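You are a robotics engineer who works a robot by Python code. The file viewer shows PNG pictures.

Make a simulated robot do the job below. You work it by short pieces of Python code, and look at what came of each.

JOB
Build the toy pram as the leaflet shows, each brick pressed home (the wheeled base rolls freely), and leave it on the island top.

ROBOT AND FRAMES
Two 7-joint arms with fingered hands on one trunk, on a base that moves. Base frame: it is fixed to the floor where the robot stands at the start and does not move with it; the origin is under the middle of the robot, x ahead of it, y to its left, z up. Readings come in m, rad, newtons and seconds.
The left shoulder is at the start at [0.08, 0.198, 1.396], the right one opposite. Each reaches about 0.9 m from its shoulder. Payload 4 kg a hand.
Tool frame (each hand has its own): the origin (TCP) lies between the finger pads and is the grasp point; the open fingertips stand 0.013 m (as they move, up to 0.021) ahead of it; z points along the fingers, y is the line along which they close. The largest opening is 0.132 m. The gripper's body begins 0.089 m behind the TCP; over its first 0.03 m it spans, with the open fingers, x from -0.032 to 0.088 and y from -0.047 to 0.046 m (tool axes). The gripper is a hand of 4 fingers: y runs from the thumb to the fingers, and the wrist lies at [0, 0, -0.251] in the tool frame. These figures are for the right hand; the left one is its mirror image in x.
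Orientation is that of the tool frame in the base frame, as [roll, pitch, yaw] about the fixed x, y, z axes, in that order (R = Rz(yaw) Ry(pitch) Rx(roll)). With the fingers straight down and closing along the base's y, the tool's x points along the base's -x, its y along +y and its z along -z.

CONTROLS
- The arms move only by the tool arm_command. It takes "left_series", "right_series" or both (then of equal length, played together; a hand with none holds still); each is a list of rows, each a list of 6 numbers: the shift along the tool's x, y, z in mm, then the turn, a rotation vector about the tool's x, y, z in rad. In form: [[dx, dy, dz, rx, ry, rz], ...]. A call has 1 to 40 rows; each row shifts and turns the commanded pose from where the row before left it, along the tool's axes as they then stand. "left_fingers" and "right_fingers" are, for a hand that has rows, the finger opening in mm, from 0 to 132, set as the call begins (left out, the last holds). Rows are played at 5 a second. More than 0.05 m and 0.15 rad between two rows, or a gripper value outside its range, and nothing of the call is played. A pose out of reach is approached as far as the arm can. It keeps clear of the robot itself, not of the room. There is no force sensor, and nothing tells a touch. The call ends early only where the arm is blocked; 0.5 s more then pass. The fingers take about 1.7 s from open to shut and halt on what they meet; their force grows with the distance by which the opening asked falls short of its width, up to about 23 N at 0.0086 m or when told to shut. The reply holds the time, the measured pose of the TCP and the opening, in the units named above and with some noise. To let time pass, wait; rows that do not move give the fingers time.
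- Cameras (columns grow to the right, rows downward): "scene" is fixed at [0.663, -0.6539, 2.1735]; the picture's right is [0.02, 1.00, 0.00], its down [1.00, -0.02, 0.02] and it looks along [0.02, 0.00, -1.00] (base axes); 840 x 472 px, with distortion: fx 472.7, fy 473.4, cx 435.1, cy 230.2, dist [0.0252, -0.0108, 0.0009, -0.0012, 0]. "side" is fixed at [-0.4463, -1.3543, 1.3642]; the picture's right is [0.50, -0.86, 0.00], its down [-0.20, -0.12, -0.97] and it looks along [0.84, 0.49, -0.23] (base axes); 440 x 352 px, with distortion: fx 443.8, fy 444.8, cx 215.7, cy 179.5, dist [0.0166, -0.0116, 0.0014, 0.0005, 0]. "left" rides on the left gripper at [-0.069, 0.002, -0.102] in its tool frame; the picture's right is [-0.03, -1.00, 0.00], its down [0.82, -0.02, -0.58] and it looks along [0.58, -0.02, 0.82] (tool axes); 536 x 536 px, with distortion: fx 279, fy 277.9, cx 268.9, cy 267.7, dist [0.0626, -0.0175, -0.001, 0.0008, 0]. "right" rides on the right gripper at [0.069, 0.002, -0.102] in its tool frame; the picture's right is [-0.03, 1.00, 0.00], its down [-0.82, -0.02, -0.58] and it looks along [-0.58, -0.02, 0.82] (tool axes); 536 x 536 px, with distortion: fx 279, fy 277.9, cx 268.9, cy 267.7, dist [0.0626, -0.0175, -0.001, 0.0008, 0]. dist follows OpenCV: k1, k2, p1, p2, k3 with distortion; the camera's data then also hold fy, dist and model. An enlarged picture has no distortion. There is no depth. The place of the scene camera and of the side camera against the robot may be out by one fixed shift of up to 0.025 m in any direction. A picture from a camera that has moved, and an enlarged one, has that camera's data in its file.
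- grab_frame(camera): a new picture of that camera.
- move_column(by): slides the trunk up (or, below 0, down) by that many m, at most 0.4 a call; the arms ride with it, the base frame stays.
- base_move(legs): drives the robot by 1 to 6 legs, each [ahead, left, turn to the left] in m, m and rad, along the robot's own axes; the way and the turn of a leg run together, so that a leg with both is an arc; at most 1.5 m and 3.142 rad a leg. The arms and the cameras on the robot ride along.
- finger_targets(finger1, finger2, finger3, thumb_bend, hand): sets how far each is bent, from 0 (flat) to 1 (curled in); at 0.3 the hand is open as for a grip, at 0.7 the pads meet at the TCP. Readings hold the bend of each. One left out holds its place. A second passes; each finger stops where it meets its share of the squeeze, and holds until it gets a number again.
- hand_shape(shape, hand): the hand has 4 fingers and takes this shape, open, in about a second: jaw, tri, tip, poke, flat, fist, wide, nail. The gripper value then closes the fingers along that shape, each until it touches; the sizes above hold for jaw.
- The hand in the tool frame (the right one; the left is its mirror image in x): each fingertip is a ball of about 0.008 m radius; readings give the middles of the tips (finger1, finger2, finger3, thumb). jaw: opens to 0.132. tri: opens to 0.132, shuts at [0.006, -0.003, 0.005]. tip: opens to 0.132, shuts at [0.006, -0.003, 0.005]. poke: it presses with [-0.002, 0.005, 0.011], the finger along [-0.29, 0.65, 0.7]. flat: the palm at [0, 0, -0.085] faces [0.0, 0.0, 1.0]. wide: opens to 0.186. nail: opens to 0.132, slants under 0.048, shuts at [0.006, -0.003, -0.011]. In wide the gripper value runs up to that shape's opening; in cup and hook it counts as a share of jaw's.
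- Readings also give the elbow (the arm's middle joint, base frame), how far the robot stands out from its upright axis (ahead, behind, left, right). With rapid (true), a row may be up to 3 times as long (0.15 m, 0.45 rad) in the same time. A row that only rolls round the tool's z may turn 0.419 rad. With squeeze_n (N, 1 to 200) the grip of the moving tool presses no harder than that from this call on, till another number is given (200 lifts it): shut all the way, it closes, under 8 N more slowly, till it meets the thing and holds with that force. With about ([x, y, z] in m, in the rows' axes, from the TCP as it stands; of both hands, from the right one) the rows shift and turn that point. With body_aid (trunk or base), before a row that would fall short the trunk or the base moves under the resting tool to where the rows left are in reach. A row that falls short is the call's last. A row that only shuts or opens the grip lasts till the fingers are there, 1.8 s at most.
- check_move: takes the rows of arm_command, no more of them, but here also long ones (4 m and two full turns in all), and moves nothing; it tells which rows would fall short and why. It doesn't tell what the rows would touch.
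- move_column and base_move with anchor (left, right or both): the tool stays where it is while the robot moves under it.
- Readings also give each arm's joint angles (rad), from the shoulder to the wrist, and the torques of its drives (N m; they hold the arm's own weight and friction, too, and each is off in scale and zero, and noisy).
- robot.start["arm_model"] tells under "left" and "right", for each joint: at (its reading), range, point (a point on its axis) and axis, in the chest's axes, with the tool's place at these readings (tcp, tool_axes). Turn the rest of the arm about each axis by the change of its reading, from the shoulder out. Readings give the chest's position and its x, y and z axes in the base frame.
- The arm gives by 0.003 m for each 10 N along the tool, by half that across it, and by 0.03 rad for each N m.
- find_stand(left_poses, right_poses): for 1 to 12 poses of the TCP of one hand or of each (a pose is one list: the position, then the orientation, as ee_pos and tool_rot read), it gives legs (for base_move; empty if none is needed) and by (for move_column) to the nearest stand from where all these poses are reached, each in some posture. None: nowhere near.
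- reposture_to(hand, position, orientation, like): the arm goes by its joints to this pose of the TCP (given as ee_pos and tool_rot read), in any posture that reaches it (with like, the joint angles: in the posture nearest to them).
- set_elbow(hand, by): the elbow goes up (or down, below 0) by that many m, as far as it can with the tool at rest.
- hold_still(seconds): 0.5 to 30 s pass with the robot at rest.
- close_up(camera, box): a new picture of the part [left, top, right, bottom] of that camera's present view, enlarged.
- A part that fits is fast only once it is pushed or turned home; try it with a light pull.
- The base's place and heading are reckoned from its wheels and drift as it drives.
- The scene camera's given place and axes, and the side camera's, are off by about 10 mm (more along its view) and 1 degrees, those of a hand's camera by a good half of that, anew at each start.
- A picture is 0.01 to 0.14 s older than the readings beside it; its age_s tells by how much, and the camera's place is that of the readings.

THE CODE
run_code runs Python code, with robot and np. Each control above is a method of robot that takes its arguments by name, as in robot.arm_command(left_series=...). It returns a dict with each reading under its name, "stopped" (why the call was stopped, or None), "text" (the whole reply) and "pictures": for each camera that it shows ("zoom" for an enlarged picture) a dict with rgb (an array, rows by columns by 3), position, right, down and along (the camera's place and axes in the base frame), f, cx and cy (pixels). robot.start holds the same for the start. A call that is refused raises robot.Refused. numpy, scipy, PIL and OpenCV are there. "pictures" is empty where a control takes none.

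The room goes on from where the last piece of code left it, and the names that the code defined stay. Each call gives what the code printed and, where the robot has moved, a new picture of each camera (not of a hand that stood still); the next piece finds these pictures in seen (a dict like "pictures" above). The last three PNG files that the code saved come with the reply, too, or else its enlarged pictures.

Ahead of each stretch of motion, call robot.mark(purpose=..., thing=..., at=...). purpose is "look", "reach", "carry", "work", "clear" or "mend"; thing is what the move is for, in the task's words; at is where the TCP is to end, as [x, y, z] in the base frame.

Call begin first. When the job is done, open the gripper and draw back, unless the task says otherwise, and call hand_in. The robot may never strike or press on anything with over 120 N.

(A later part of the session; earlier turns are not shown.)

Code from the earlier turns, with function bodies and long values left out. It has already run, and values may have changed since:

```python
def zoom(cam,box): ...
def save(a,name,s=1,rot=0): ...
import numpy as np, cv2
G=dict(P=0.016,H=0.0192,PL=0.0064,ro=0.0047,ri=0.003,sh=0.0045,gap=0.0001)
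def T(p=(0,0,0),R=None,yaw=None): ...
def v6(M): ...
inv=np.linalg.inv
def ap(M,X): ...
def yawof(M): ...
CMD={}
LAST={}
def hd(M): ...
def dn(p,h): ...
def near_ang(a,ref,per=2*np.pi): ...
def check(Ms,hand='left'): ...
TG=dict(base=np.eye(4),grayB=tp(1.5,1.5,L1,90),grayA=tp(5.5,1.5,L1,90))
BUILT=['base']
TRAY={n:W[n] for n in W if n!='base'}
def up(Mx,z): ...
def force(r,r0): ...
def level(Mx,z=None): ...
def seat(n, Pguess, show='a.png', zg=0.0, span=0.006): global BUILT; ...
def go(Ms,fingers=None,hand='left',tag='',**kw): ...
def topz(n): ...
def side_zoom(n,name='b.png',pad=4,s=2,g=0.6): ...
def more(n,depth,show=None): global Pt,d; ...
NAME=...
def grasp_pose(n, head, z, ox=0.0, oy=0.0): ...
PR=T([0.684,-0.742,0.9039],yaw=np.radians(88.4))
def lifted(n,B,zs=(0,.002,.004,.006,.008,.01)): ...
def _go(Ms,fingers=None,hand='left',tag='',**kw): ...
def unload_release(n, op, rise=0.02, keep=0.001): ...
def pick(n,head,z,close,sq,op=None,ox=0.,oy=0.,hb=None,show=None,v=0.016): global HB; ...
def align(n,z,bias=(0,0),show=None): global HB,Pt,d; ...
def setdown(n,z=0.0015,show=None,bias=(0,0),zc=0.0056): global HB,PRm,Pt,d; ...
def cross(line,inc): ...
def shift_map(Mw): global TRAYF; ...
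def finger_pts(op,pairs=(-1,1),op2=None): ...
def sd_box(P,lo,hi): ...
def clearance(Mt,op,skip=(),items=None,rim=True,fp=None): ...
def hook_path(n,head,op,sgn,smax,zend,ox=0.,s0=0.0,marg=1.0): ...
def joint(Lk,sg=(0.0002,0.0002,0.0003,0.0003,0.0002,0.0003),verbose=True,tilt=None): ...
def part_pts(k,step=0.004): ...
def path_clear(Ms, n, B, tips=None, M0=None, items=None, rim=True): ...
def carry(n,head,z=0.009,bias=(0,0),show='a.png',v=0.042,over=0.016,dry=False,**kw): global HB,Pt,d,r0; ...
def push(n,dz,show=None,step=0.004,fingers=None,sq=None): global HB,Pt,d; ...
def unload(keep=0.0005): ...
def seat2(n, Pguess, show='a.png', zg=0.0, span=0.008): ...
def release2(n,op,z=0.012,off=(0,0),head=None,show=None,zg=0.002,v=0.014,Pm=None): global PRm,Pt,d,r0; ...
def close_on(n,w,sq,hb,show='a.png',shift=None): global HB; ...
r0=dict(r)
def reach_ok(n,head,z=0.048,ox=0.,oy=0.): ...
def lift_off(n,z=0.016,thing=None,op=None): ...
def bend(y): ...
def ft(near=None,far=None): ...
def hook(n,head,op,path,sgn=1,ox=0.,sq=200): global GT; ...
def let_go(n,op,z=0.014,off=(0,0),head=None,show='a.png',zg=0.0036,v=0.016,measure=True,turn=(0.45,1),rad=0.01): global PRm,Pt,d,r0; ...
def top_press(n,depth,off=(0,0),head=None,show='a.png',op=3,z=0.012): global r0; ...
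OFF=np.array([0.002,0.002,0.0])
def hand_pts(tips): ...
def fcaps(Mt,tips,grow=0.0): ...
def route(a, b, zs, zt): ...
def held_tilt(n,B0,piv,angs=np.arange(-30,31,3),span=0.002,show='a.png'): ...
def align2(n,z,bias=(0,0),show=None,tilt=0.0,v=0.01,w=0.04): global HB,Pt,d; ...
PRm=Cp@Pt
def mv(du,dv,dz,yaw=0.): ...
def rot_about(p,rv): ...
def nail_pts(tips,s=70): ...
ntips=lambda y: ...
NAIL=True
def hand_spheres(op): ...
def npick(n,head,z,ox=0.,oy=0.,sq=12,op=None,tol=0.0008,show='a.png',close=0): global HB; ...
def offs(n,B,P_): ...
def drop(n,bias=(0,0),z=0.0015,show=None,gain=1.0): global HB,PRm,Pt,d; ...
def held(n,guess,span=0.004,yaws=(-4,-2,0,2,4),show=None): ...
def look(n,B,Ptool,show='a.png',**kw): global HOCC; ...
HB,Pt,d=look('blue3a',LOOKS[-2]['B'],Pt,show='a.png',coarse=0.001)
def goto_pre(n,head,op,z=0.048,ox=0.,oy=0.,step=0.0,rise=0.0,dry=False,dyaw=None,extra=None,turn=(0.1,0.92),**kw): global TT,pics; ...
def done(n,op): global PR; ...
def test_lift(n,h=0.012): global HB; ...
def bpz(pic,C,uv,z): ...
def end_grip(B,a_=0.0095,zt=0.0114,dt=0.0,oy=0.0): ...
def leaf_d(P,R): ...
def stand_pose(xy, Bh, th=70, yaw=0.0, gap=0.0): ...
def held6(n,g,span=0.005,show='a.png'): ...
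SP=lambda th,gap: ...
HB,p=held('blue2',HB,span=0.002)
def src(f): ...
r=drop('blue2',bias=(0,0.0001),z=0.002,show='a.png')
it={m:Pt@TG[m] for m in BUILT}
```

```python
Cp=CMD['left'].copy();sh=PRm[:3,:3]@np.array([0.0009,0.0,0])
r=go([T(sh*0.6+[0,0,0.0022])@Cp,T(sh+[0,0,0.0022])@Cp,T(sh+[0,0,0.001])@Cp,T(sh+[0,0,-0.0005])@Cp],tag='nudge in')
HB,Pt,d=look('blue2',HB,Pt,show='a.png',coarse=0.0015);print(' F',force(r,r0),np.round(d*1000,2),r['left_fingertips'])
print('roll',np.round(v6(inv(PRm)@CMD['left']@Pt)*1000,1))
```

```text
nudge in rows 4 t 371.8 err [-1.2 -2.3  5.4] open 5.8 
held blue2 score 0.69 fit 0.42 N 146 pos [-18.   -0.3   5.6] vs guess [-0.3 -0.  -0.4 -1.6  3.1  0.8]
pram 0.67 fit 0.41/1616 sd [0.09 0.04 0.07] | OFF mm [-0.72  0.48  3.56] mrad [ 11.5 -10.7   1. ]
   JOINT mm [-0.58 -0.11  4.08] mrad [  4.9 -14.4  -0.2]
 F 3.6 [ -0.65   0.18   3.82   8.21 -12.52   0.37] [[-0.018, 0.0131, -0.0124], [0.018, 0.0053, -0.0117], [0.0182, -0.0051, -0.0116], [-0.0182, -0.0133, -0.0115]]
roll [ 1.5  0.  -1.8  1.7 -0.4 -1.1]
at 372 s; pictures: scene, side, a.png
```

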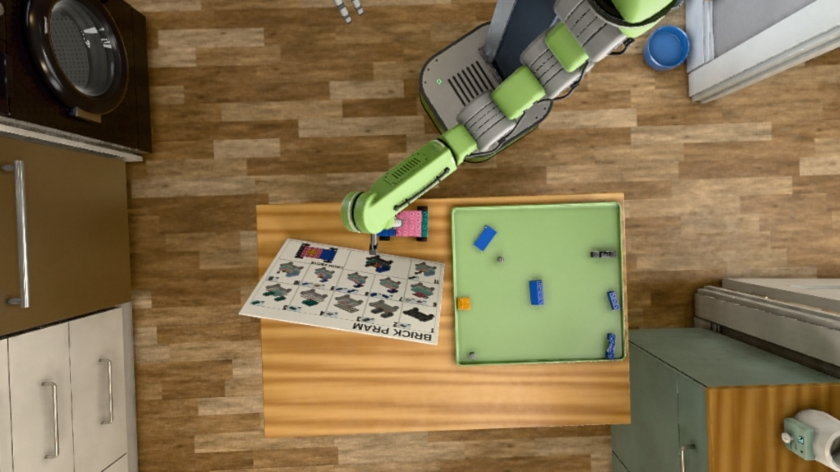

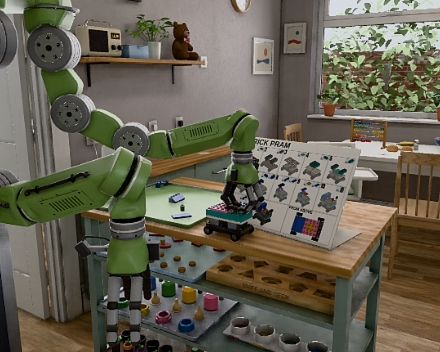

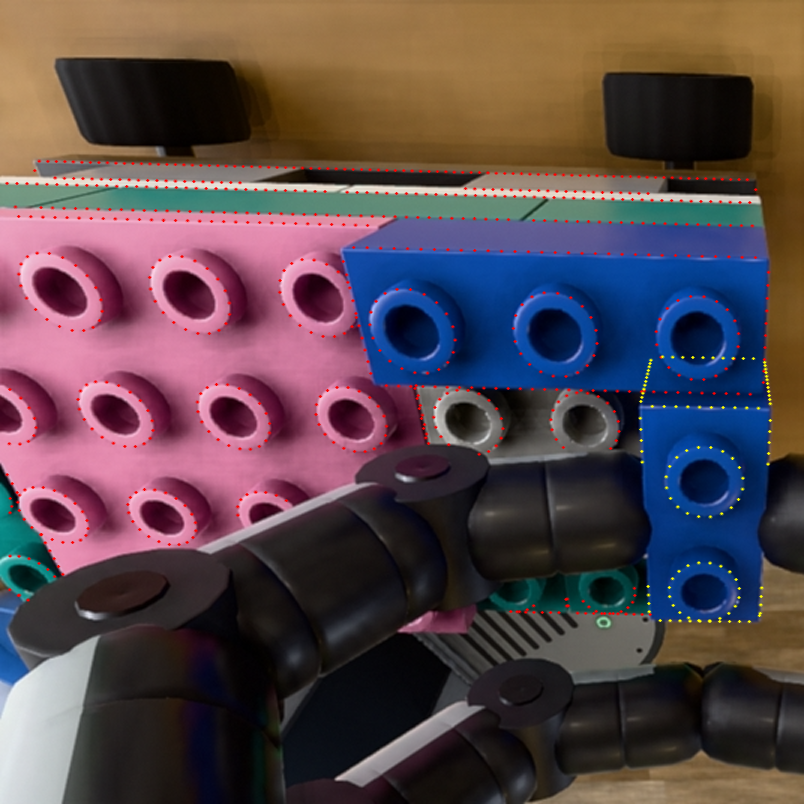

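```python
PR=level(T(-OFF)@PRm@T([0.0015,0,0]),PR[2,3])
a=side_zoom('blue2',s=2,pad=6)
f=robot.grab_frame(camera='left')['pictures']['left']
z_=zoom('left',[205,160,305,290]);save((255*(z_['rgb']/255.)**0.6).astype(np.uint8),'a.png',1.4)
```

```text
at 372 s; pictures: b.png, a.png
```

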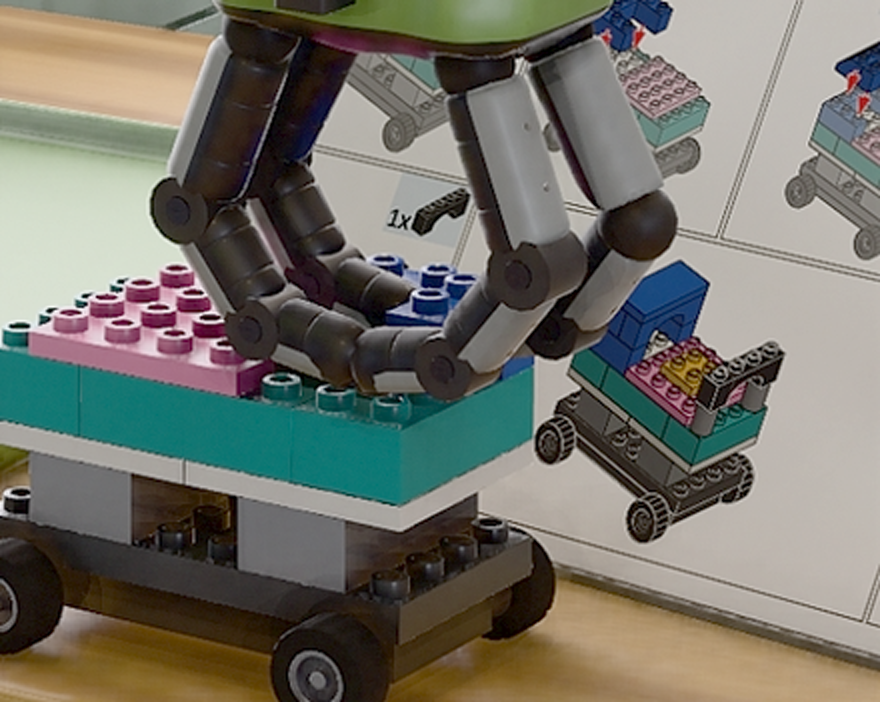

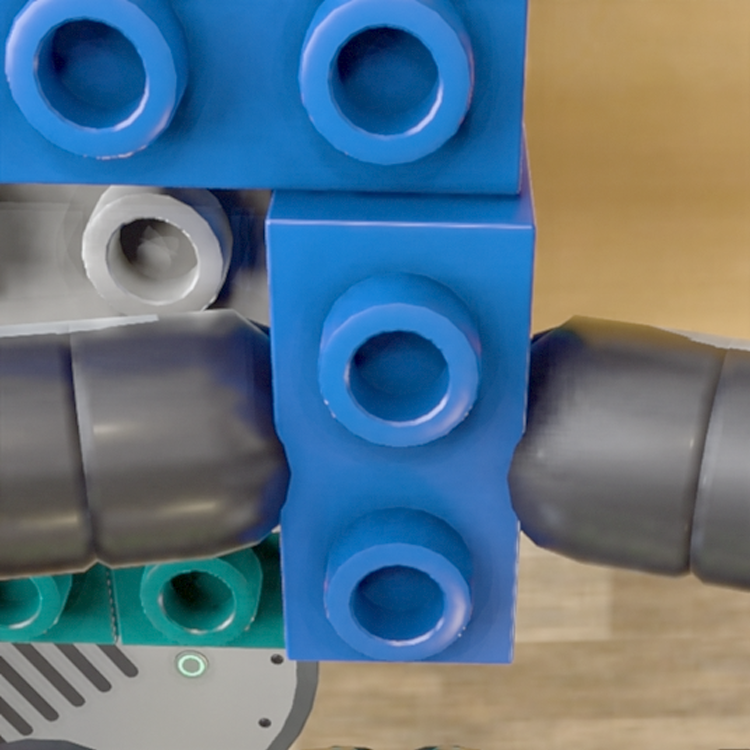

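```python
Cp=CMD['left'].copy();R_=PRm[:3,:3]
r=go([T(R_@[0,0.0003,0]+[0,0,0.0025])@Cp,T(R_@[0,0.0008,0]+[0,0,0.0040])@Cp,T(R_@[0.0002,0.0008,0]+[0,0,0.0040])@Cp,T(R_@[0.0007,0.0008,0]+[0,0,0.0040])@Cp],tag='free and shift')
HB,Pt,d=look('blue2',HB,T([0,0,0.002])@Pt,show='a.png',coarse=0.0015);print(' F',force(r,r0),np.round(d*1000,2),r['left_fingertips'])
print('roll',np.round(v6(inv(PRm)@CMD['left']@Pt)*1000,1))
```

```text
free and shift rows 4 t 373.3 err [-0.9 -2.1  3.1] open 5.7 
held blue2 score 0.65 fit 0.41 N 146 pos [-18.   -0.2   6.1] vs guess [-0.3  0.1 -1.  -0.7 -3.6 -0.1]
pram 0.67 fit 0.39/1646 sd [0.09 0.04 0.07] | OFF mm [0.14 1.21 4.64] mrad [  6.7 -11.9  -0.6]
   JOINT mm [0.29 0.67 5.06] mrad [ -0.4 -16.8  -0.1]
 F -0.1 [  0.21   0.94   4.85   3.14 -14.35  -0.38] [[-0.0177, 0.0127, -0.0109], [0.018, 0.0053, -0.0117], [0.0182, -0.0051, -0.0116], [-0.0182, -0.0133, -0.0115]]
roll [ 1.4 -0.   0.6 -0.4  0.6 -0.1]
at 373 s; pictures: scene, side, a.png
```

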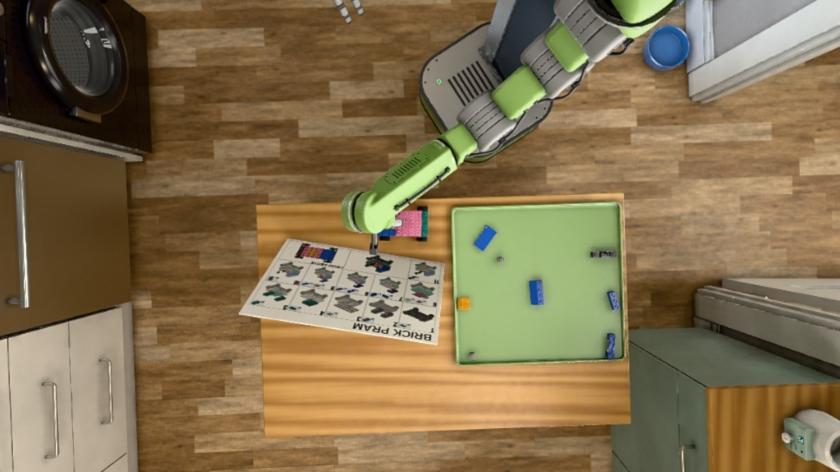

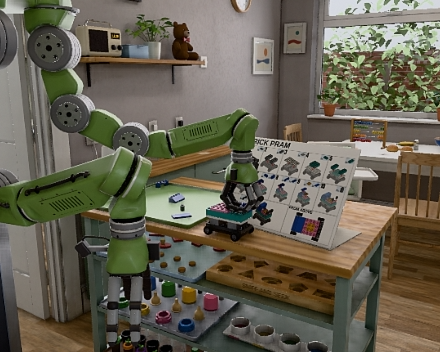

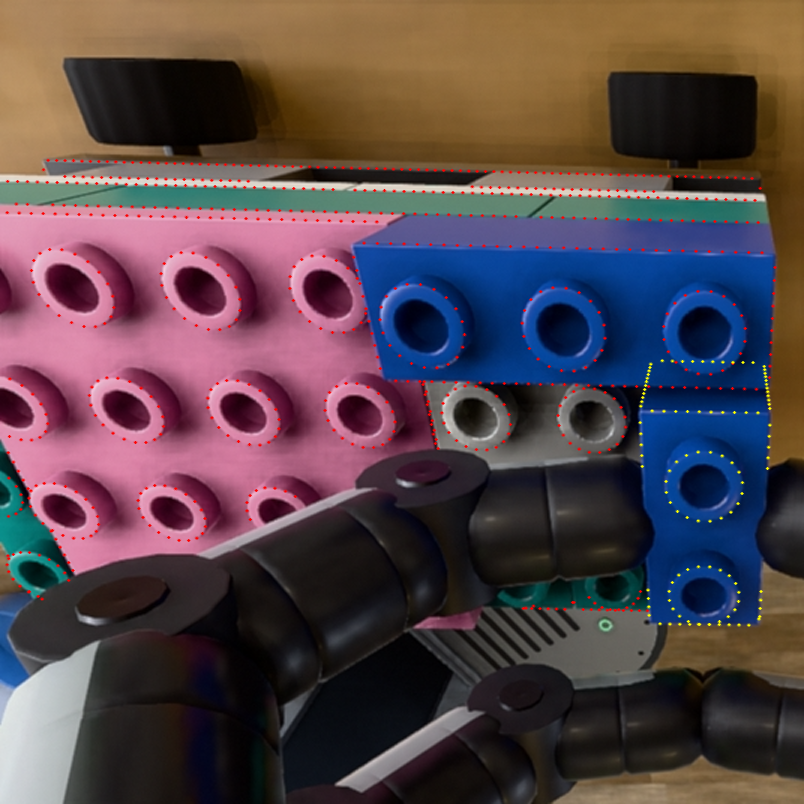

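```python
Cp=CMD['left'].copy();PRm=Cp@Pt;R_=PRm[:3,:3];sh=R_@[-0.0001,-0.0008,0]
r=go([T(sh)@Cp,T(sh+[0,0,-0.0012])@Cp,T(sh+[0,0,-0.0034])@Cp],tag='set down')
HB,Pt,d=look('blue2',HB,T([0,0,-0.0013])@Pt,show='a.png',coarse=0.0015);print(' F',force(r,r0),np.round(d*1000,2),r['left_fingertips'])
print('roll',np.round(v6(inv(PRm)@CMD['left']@Pt)*1000,1))
```

```text
set down rows 3 t 374.3 err [-0.8 -1.1  4.8] open 5.6 
held blue2 score 0.69 fit 0.48 N 142 pos [-18.1  -0.3   5.8] vs guess [-0.3 -0.1 -0.1 -4.7 11.1  0.2]
pram 0.67 fit 0.40/1640 sd [0.09 0.04 0.06] | OFF mm [0.07 0.74 2.59] mrad [13.6 -8.6  0.4]
   JOINT mm [0.2  0.08 3.17] mrad [  5.5 -12.4  -0.1]
 F 1.1 [  0.13   0.41   2.88   9.53 -10.48   0.18] [[-0.0177, 0.0127, -0.0109], [0.018, 0.0053, -0.0117], [0.0182, -0.0051, -0.0116], [-0.0182, -0.0133, -0.0115]]
roll [-0.1 -0.3 -1.1  0.7 -0.2 -0.6]
at 374 s; pictures: scene, side, a.png
```

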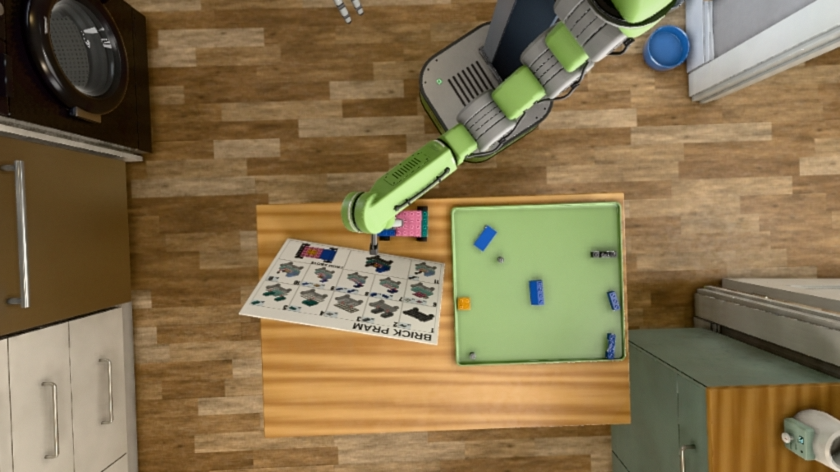

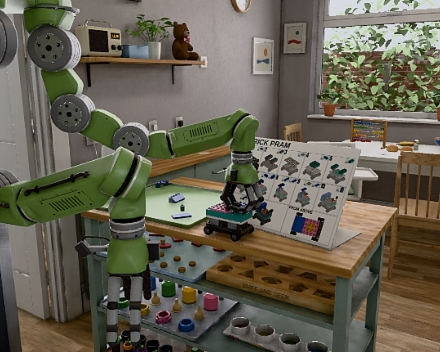

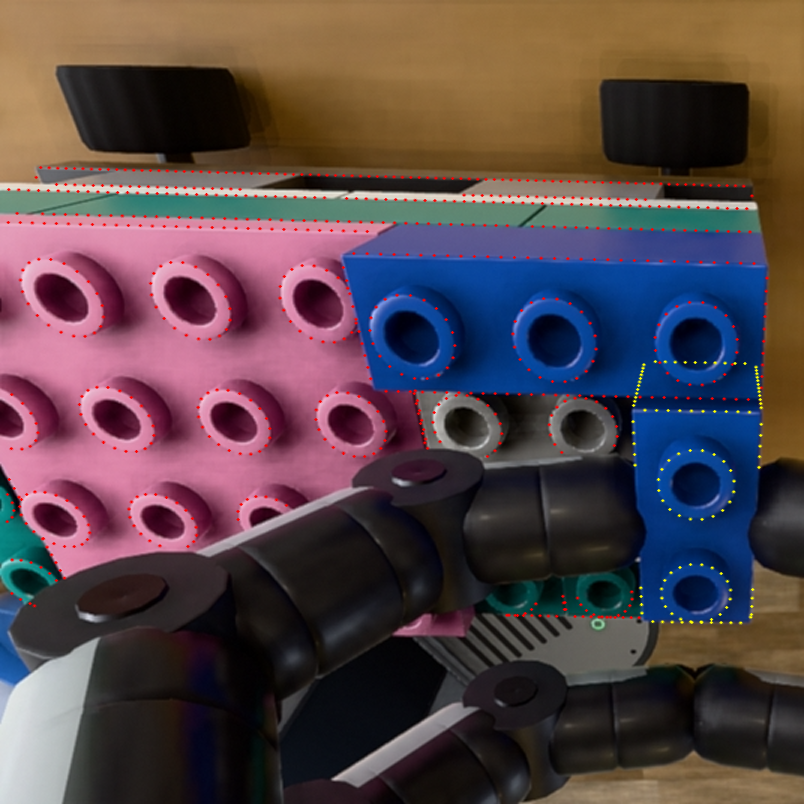

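```python
r=push('blue2',0.0055,show='a.png',step=0.003,fingers=0,sq=14)
print(np.round(d*1000,2))
```

```text
push rows 2 t 375.0 err [-0.7 -3.   8.5] open 5.7 
 F 9.2 [[-0.0179, 0.0131, -0.0119], [0.018, 0.0053, -0.0117], [0.0182, -0.0051, -0.0116], [-0.0181, -0.013, -0.0119]]
held blue2 score 0.63 fit 0.40 N 142 pos [-17.9  -0.4   5.2] vs guess [-0.5 -0.2  0.1 -2.5 10.7 -1.6]
pram 0.67 fit 0.40/1632 sd [0.08 0.04 0.06] | OFF mm [0.06 0.67 2.55] mrad [10.3 -3.8 -1.4]
   JOINT mm [0.28 0.08 3.05] mrad [  3.1 -11.9  -1.6]
 give/roll [-0.1  0.4 -5.8 10.5 -3.4 -0.6]
[ 0.17  0.38  2.8   6.7  -7.85 -1.5 ]
at 375 s; pictures: scene, side, a.png
```

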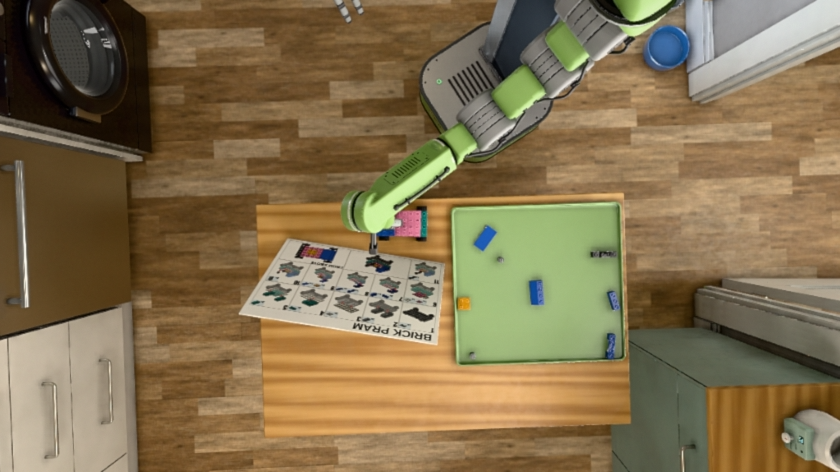

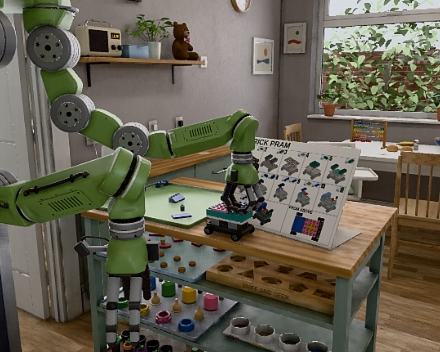

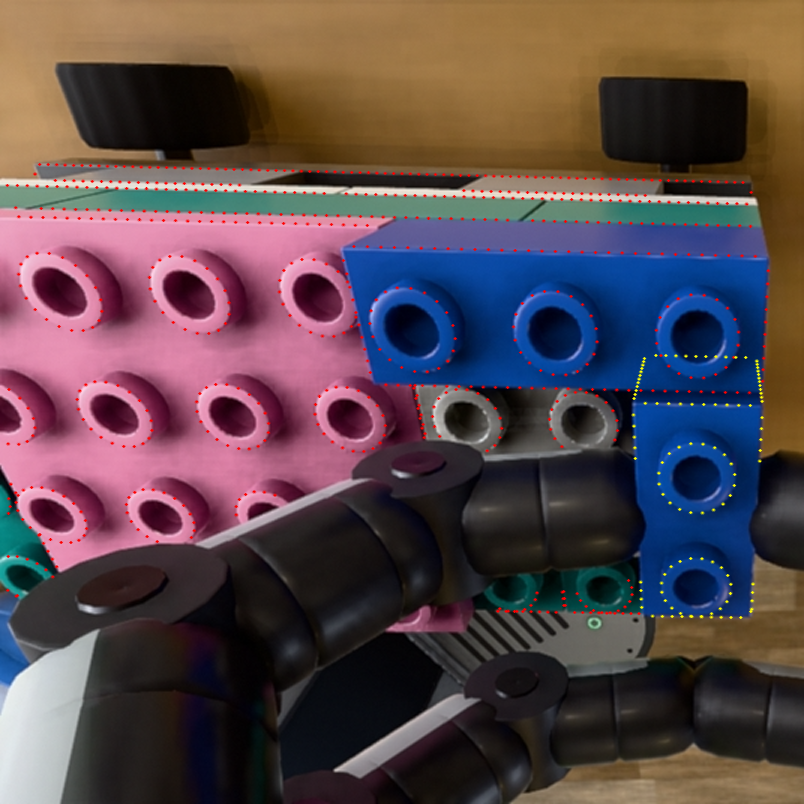

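```python
r=push('blue2',0.0035,show='a.png',step=0.004,fingers=0,sq=20)
print(np.round(d*1000,2))
```

```text
push rows 1 t 375.5 err [-0.5 -3.  12.7] open 5.7 
 F 14.3 [[-0.0179, 0.0131, -0.0119], [0.0184, 0.0052, -0.0112], [0.0182, -0.0051, -0.0116], [-0.0181, -0.013, -0.0119]]
held blue2 score 0.68 fit 0.39 N 136 pos [-18.   -0.4   4.7] vs guess [-0.3 -0.   0.   4.8  5.9 -1.4]
pram 0.67 fit 0.40/1631 sd [0.08 0.04 0.06] | OFF mm [0.1  0.56 2.59] mrad [  7.2 -11.   -2.7]
   JOINT mm [0.28 0.03 3.07] mrad [  1.2 -17.   -2.3]
 give/roll [-0.   0.8 -8.8 16.  -4.1 -0.8]
[  0.19   0.29   2.83   4.17 -13.97  -2.51]
at 376 s; pictures: scene, side, a.png
```

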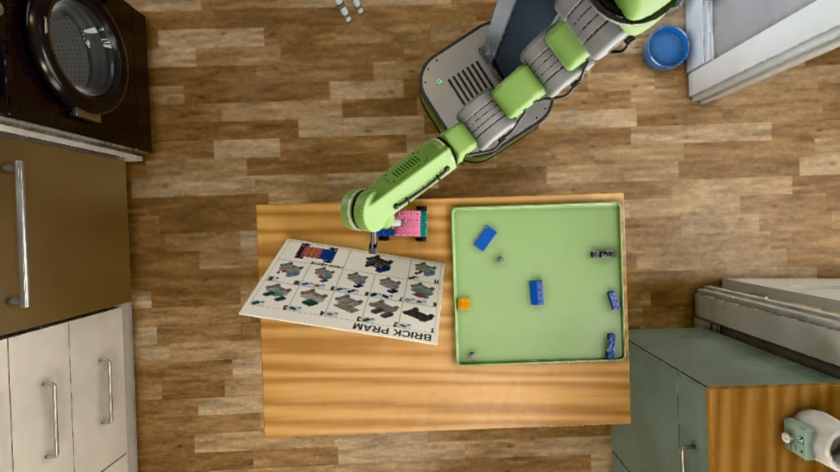

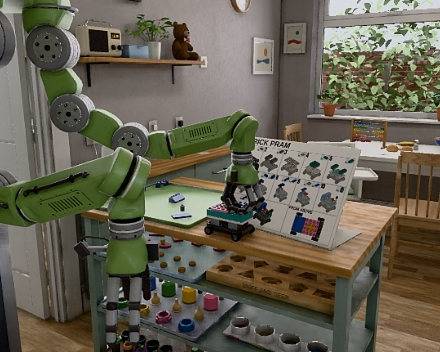

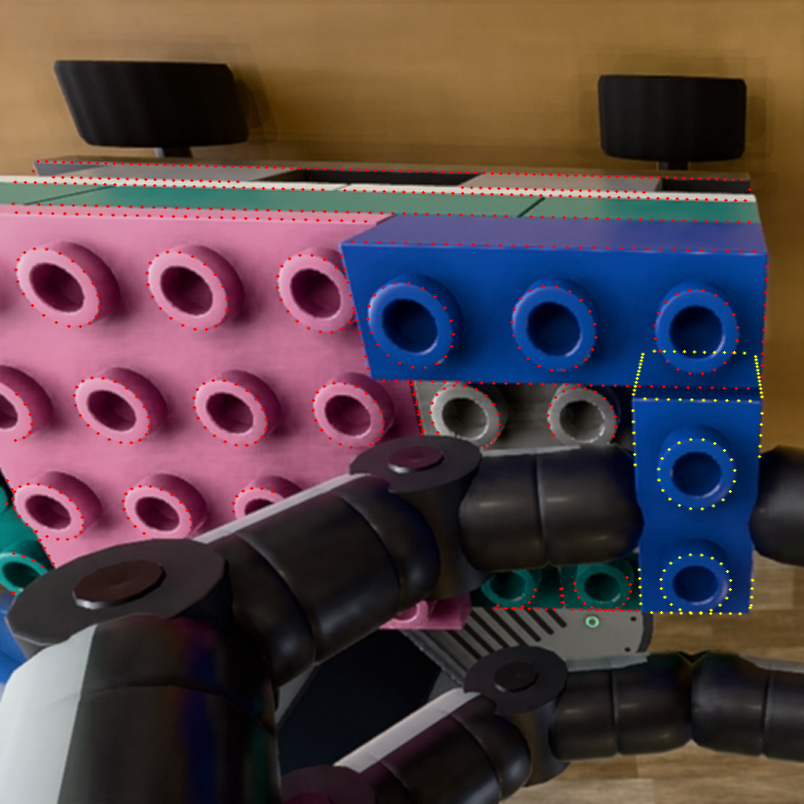

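```python
def press_pose(n,Pm,z,off=(0,0),head=None):
    c=ap(Pm,TG[n][:3,3]+[off[0],off[1],0]);h=near_ang(yawof(Pm),hd(CMD['left']) if head is None else np.radians(head),np.pi/2)
    return dn([c[0],c[1],Pm[2,3]+topz(n)+(-0.0010 if NAIL else 0.013)+z],h)
Cp=CMD['left'].copy()
robot.mark(purpose='work',thing=NAME['blue2'],at=[float(v) for v in press_pose('blue2',PRm,0,(0.0027,0.018))[:3,3]])
r=go([up(Cp,0.0045),up(Cp,0.0085)],tag='unload');print(force(r,r0))
Pt=inv(CMD['left'])@PRm
r=let_go('blue2',20,z=0.010,off=(0.0027,0.018),zg=0.003,v=0.012)
print(np.round(d*1000,2),r['left_fingertips'])
```

```text
unload rows 2 t 376.2 err [-1.  -3.   4.9] open 5.6 
2.4
open rows 1 t 378.1 err [-0.7 -2.1  5. ] open 22.5 
rise rows 4 t 379.2 err [-2.  -1.4  2.7] open 21.3 
 coarse 0.53
seat blue2 pram 0.38/2136 part 0.49 0.45/156 off mm [0.1  0.69 2.33] mrad [ 18.3 -71.7  -0.2]
 rolled [ 9.  -0.2 -0.2  1.1 -5.4  0.4]
[  0.1    0.69   2.33  18.33 -71.73  -0.18] [[-0.0185, 0.019, -0.0111], [0.0179, 0.0178, -0.0105], [0.0185, -0.0181, -0.0106], [-0.0191, -0.0181, -0.0112]]
at 379 s; pictures: scene, left, side, a.png
```

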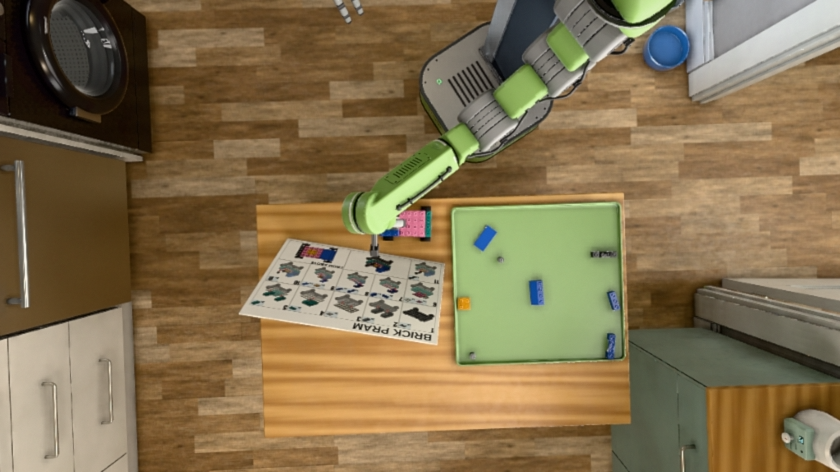

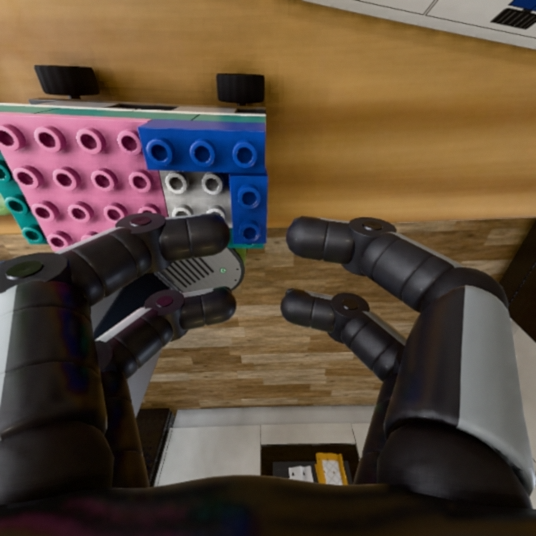

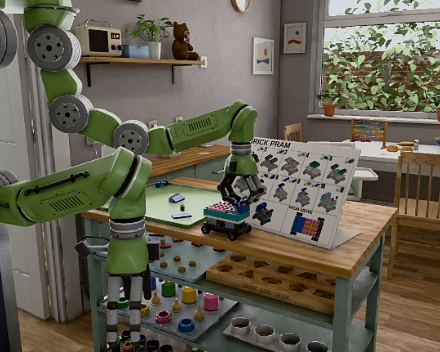

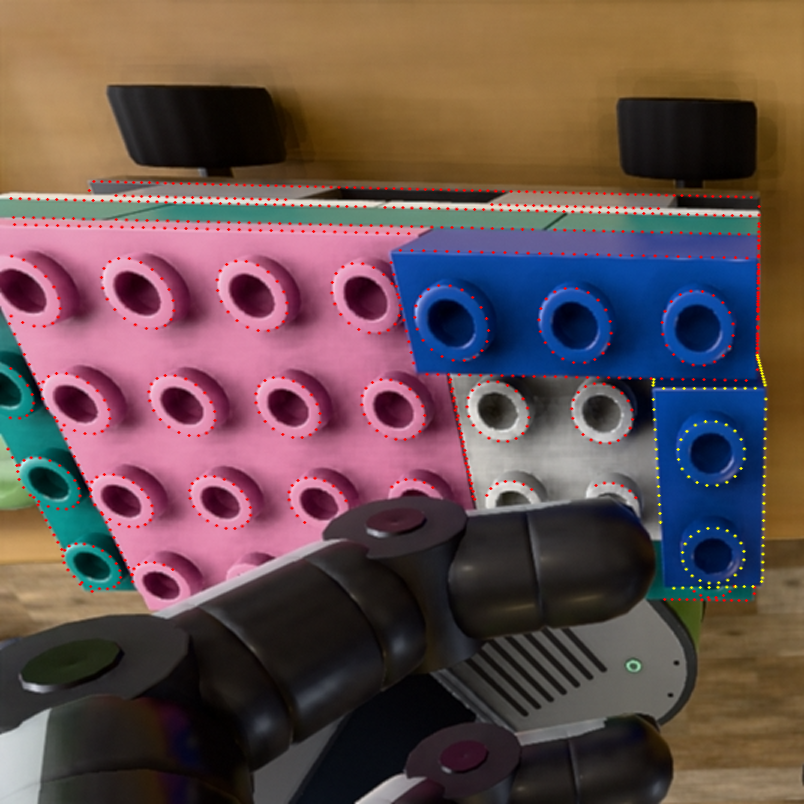

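```python
r=top_press('blue2',0.006,off=(0.0014,0.018),op=0,z=0.009)
print(np.round(d*1000,2))
```

```text
close rows 2 t 380.1 err [-0.8 -0.8  2.7] open 5.2 
[[-0.0182, 0.0098, -0.01], [0.0181, 0.0094, -0.0102], [0.0181, -0.0089, -0.0108], [-0.0175, -0.011, -0.0115]]
press rows 5 t 381.4 err [-1.6 -3.4  6.7] open 0.0 
 F 6.7 [[-0.0184, 0.0043, -0.0121], [0.0181, 0.0039, -0.0111], [0.0185, -0.0051, -0.0117], [-0.018, -0.0056, -0.0121]]
seat blue2 pram 0.39/1895 part 0.70 0.37/61 off mm [-0.09  0.83 -0.8 ] mrad [15.4  7.2 -1.7]
 give/roll [-2.2  0.6 -3.5  5.2 -7.5  0.2]
[-0.09  0.83 -0.8  15.36  7.18 -1.74]
at 381 s; pictures: scene, left, side, a.png
```

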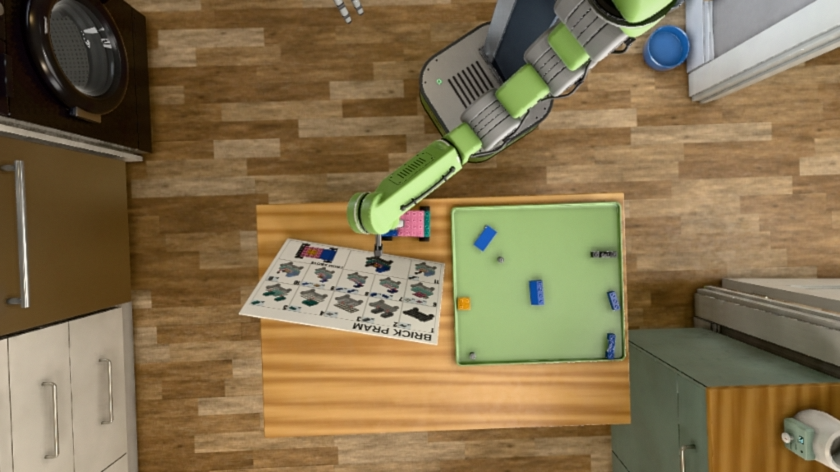

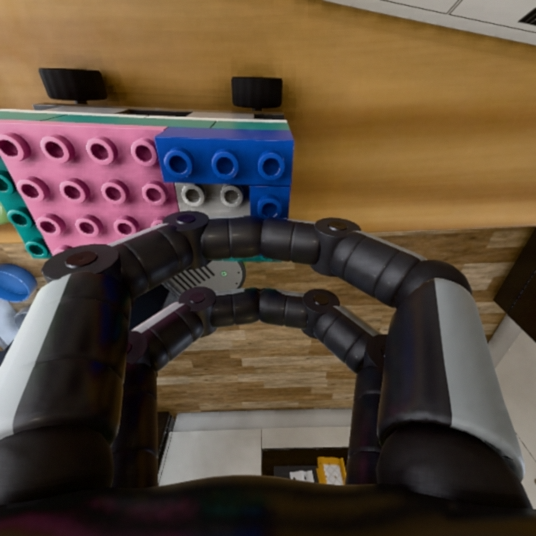

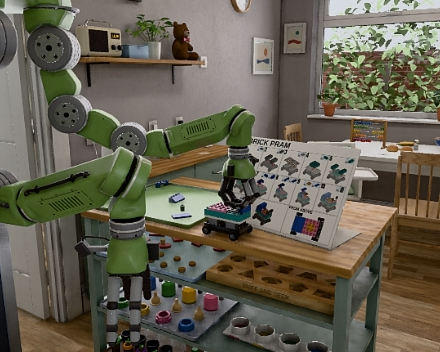

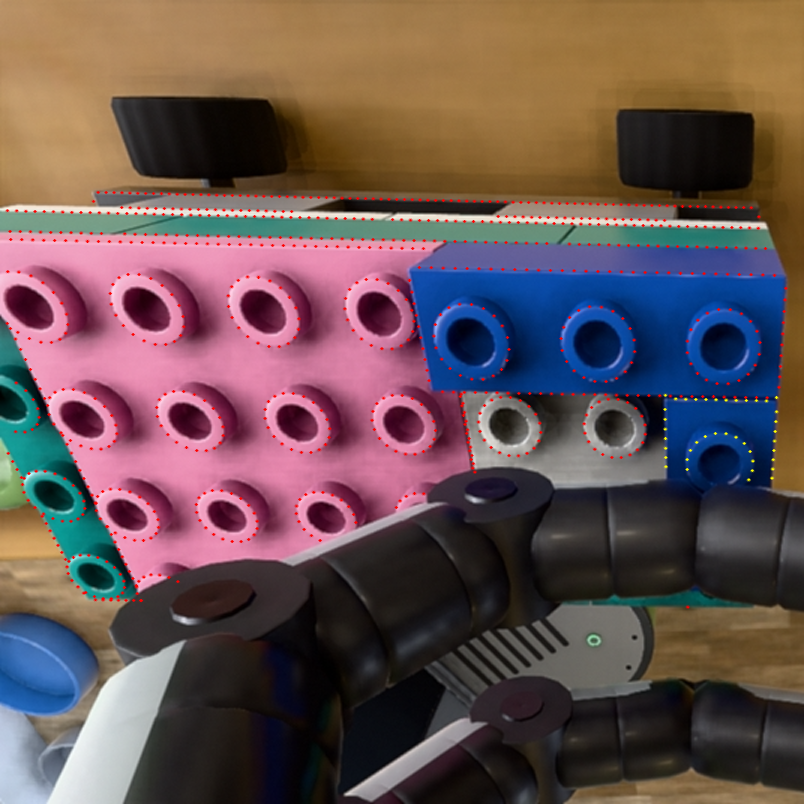

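```python
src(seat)
r=more('blue2',0.0085,show='a.png');print(np.round(d*1000,2))
z_=zoom('left',[215,130,315,230]);save((255*(z_['rgb']/255.)**0.6).astype(np.uint8),'b.png',1.2)
```

```text
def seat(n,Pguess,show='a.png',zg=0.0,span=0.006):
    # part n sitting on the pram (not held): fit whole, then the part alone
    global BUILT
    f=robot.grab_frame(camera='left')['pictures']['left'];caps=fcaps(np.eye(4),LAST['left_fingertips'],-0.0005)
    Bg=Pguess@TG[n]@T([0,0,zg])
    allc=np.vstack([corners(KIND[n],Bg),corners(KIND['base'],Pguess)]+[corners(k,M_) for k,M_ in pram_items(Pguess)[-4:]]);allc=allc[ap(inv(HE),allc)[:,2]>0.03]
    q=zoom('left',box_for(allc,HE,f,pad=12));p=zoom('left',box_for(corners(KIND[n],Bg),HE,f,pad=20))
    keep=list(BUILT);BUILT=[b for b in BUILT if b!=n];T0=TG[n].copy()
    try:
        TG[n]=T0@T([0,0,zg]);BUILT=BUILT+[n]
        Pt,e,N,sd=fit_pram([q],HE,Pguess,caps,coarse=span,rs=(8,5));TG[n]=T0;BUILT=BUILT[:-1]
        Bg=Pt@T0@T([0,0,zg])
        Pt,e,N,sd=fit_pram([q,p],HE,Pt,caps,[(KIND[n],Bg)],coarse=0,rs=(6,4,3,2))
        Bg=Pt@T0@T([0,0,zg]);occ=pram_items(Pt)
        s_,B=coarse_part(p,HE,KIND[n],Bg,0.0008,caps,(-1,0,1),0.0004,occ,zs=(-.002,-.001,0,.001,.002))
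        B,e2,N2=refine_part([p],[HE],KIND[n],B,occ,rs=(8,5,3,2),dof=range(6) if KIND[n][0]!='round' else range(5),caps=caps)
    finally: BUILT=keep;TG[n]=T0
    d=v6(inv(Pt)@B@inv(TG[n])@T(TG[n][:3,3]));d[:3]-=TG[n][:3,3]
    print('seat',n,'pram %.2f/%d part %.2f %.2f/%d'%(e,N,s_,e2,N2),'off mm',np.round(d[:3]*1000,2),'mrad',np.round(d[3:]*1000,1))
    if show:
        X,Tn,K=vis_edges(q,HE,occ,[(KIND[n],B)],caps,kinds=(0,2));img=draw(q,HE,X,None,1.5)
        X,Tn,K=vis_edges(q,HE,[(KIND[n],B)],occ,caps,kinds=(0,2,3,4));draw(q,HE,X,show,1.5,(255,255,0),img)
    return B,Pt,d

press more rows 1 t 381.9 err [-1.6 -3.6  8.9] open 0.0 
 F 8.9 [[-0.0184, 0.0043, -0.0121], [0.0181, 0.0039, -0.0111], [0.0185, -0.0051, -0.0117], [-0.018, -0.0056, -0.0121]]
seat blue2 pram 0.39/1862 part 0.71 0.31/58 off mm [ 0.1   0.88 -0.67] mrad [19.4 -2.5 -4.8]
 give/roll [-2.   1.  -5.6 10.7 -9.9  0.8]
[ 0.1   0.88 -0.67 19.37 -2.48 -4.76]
at 382 s; pictures: scene, side, a.png, b.png
```

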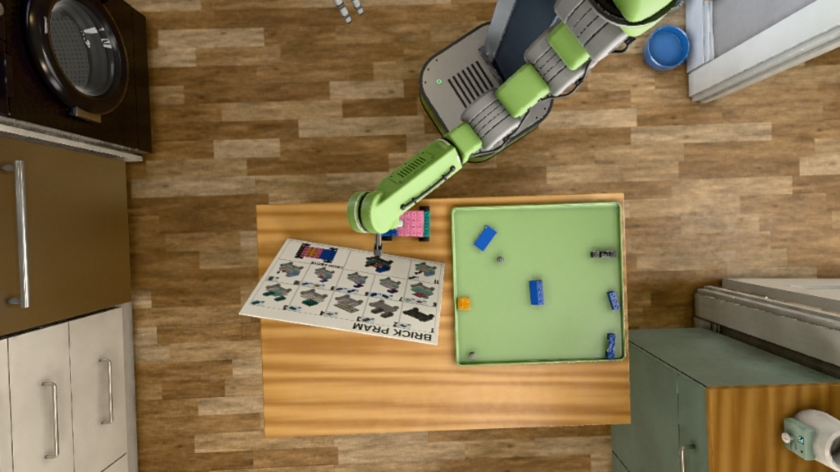

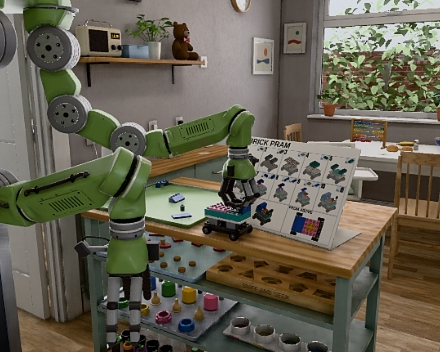

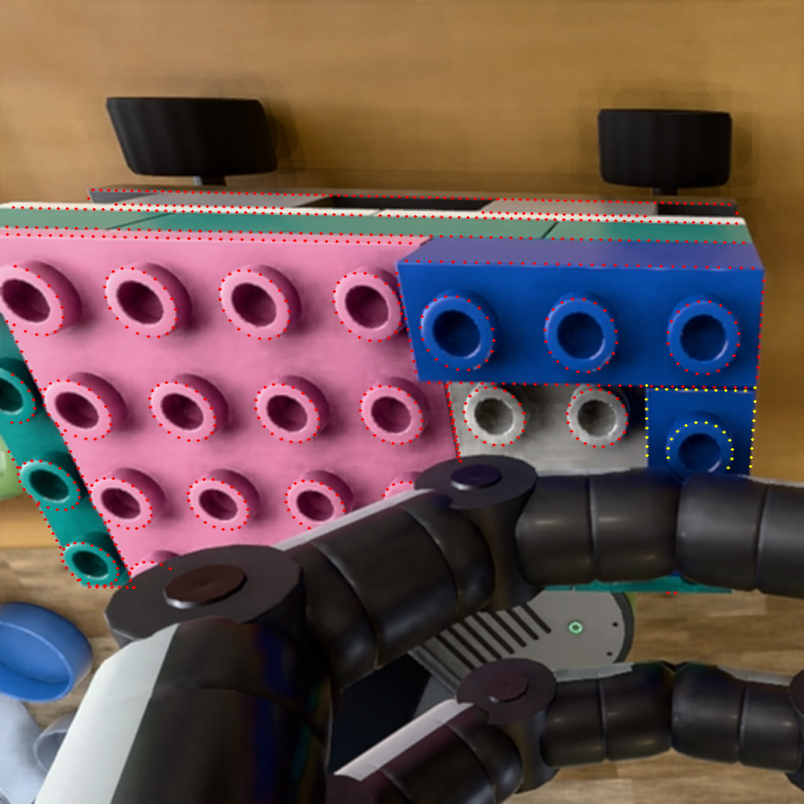

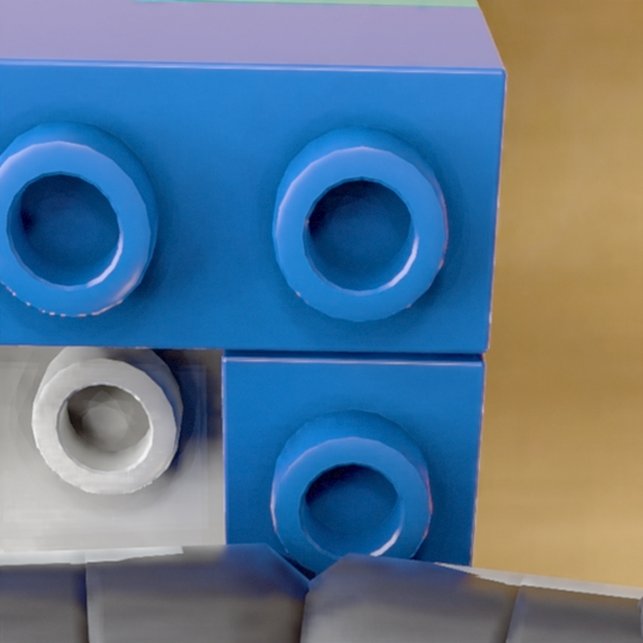

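```python
BUILT.append('blue2') if 'blue2' not in BUILT else None;TRAY.pop('blue2',None)
PR=level(T(-OFF)@PRm@T([-0.002,0,0]),PR[2,3]);print(PR[:3,3],np.degrees(yawof(PR)))
n='blue3b';it={m:PR@TG[m] for m in BUILT}
for y in (0.0097,0.0165):
  for zz in (0.0033,0.002,0):
    Mt=dn([*(PR@TG[n])[:2,3],(PR@TG[n])[2,3]+0.0191+zz-0.0004],near_ang(yawof(PR),np.radians(87),np.pi/2))
    print(y,zz,clearance(Mt,0,items=it,rim=False,fp=nail_pts(ntips(y))))
for h in (10,190):
    print(h,clearance(grasp_pose(n,h,0.0187),0,skip=(n,),fp=nail_pts(ntips(0.02))))
    try: Ms=goto_pre(n,h,24,z=0.048,rise=1,dry=True);print(check(Ms,'left')[:200])
    except Exception as e: print('ERR',e)
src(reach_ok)
```

```text
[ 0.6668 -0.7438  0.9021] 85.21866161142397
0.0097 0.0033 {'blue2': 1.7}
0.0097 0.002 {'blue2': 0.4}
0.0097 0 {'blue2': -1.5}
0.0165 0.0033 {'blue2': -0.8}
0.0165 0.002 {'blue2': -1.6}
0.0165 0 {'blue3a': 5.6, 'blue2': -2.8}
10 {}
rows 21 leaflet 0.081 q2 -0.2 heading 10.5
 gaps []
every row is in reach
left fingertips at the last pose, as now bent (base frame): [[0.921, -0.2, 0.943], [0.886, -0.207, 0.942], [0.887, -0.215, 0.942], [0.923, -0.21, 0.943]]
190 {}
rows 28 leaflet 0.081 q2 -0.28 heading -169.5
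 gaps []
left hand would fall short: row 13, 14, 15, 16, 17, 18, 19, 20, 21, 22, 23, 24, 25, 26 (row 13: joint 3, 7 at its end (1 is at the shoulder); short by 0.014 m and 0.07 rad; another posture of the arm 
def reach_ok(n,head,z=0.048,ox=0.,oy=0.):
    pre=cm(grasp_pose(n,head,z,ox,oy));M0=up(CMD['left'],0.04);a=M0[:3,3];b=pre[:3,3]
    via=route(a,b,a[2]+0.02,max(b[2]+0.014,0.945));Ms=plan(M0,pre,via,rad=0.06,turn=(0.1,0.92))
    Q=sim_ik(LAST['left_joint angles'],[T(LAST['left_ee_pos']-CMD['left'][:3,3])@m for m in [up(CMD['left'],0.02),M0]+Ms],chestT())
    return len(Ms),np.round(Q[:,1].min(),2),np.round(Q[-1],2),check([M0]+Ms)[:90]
at 382 s; pictures: scene, side
```

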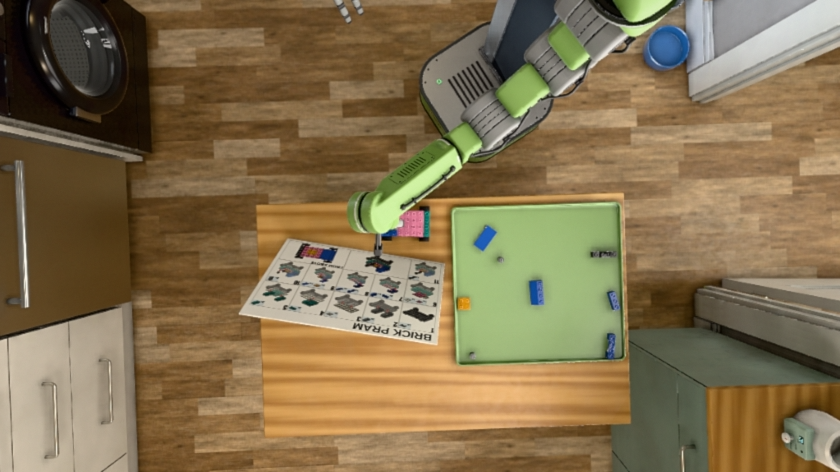

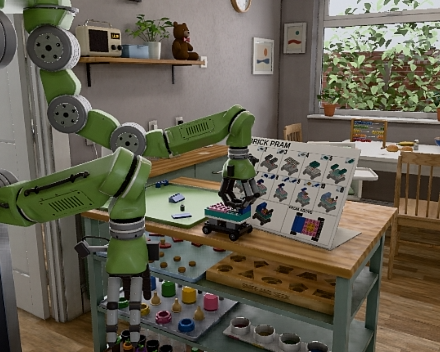

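```python
r=lift_off('blue2',z=0.005)
r=goto_pre('blue3b',10,22,z=0.048,rise=0)
print(r['left_fingertips'],TRAY['blue3b'][:3,3],np.degrees(yawof(TRAY['blue3b'])))
```

```text
lift off rows 2 t 383.1 err [-2.  -2.2  3.6] open 0.0 
rows 19 leaflet 0.081 q2 -0.2 heading 10.5
 gaps []
pre blue3b rows 19 t 387.8 err [-3.6  0.   1.7] open 20.7 
tray view ['blue3b', 'blackarch'] score 0.42 fit 0.70 true-cmd [-2.5  1.6 -0.1] [ 3.4 -1.  -2.9] part moved [-0.  -0.1  5.5]
[[-0.018, 0.0184, -0.0114], [0.0179, 0.0186, -0.0106], [0.0181, -0.0189, -0.0114], [-0.0183, -0.0193, -0.0101]] [ 0.9053 -0.208   0.8815] 10.79919968105277
at 388 s; pictures: scene, left, side, n.png
```

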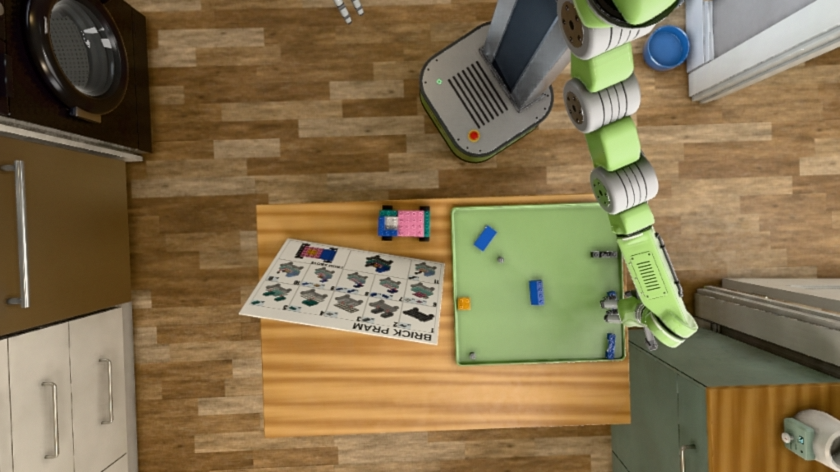

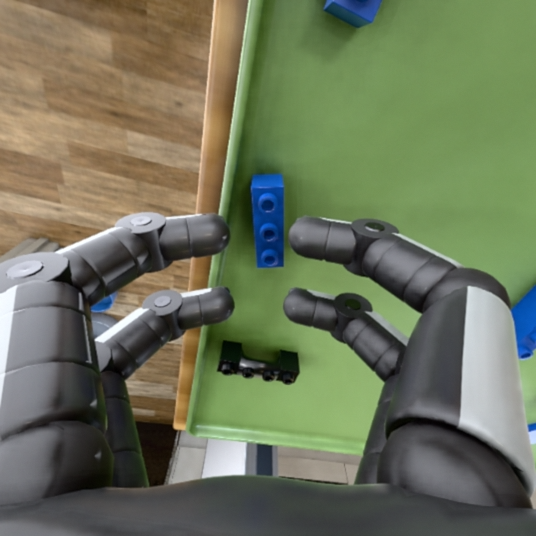

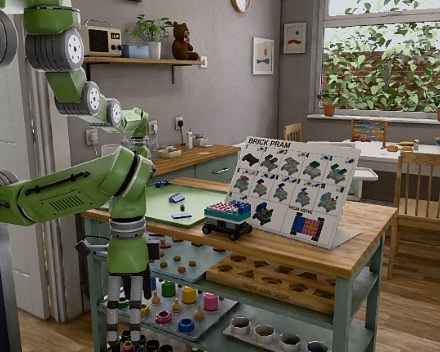

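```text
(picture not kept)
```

```python
r=npick('blue3b',10,0.0186,sq=12,op=10,tol=0.0006)
print(np.round(HB[:3,3]*1000,1))
```

```text
down rows 5 t 389.3 err [-1.7 -1.3  2.5] open 9.5 
held blue3b score 0.54 fit 0.33 N 217 pos [ 0.1  0.5 20.2] vs guess [-0.1  0.5 -1.6 -5.2  8.2 53.8]
 F 3.2 [[-0.0178, 0.0109, -0.0127], [0.0184, 0.0134, -0.0109], [0.0179, -0.0124, -0.0118], [-0.0176, -0.0133, -0.0106]]
height rows 1 t 390.0 err [-1.6 -1.4  4.2] open 9.4 
grip 0 rows 1 t 391.1 err [-1.4 -1.1  3.6] open 1.5 
 F 6.0 [[-0.0185, 0.0057, -0.014], [0.0179, 0.0097, -0.0112], [0.018, -0.0102, -0.0101], [-0.0187, -0.0073, -0.011]]
held blue3b score 0.59 fit 0.34 N 135 pos [ 0.5  1.2 19.8] vs guess [ -0.4   0.6  -1.2  14.6 -19.5  20.8]
 up [ 0.01 -0.01 -1.  ]
[ 0.5  1.2 19.8]
at 391 s; pictures: scene, left, side, a.png
```

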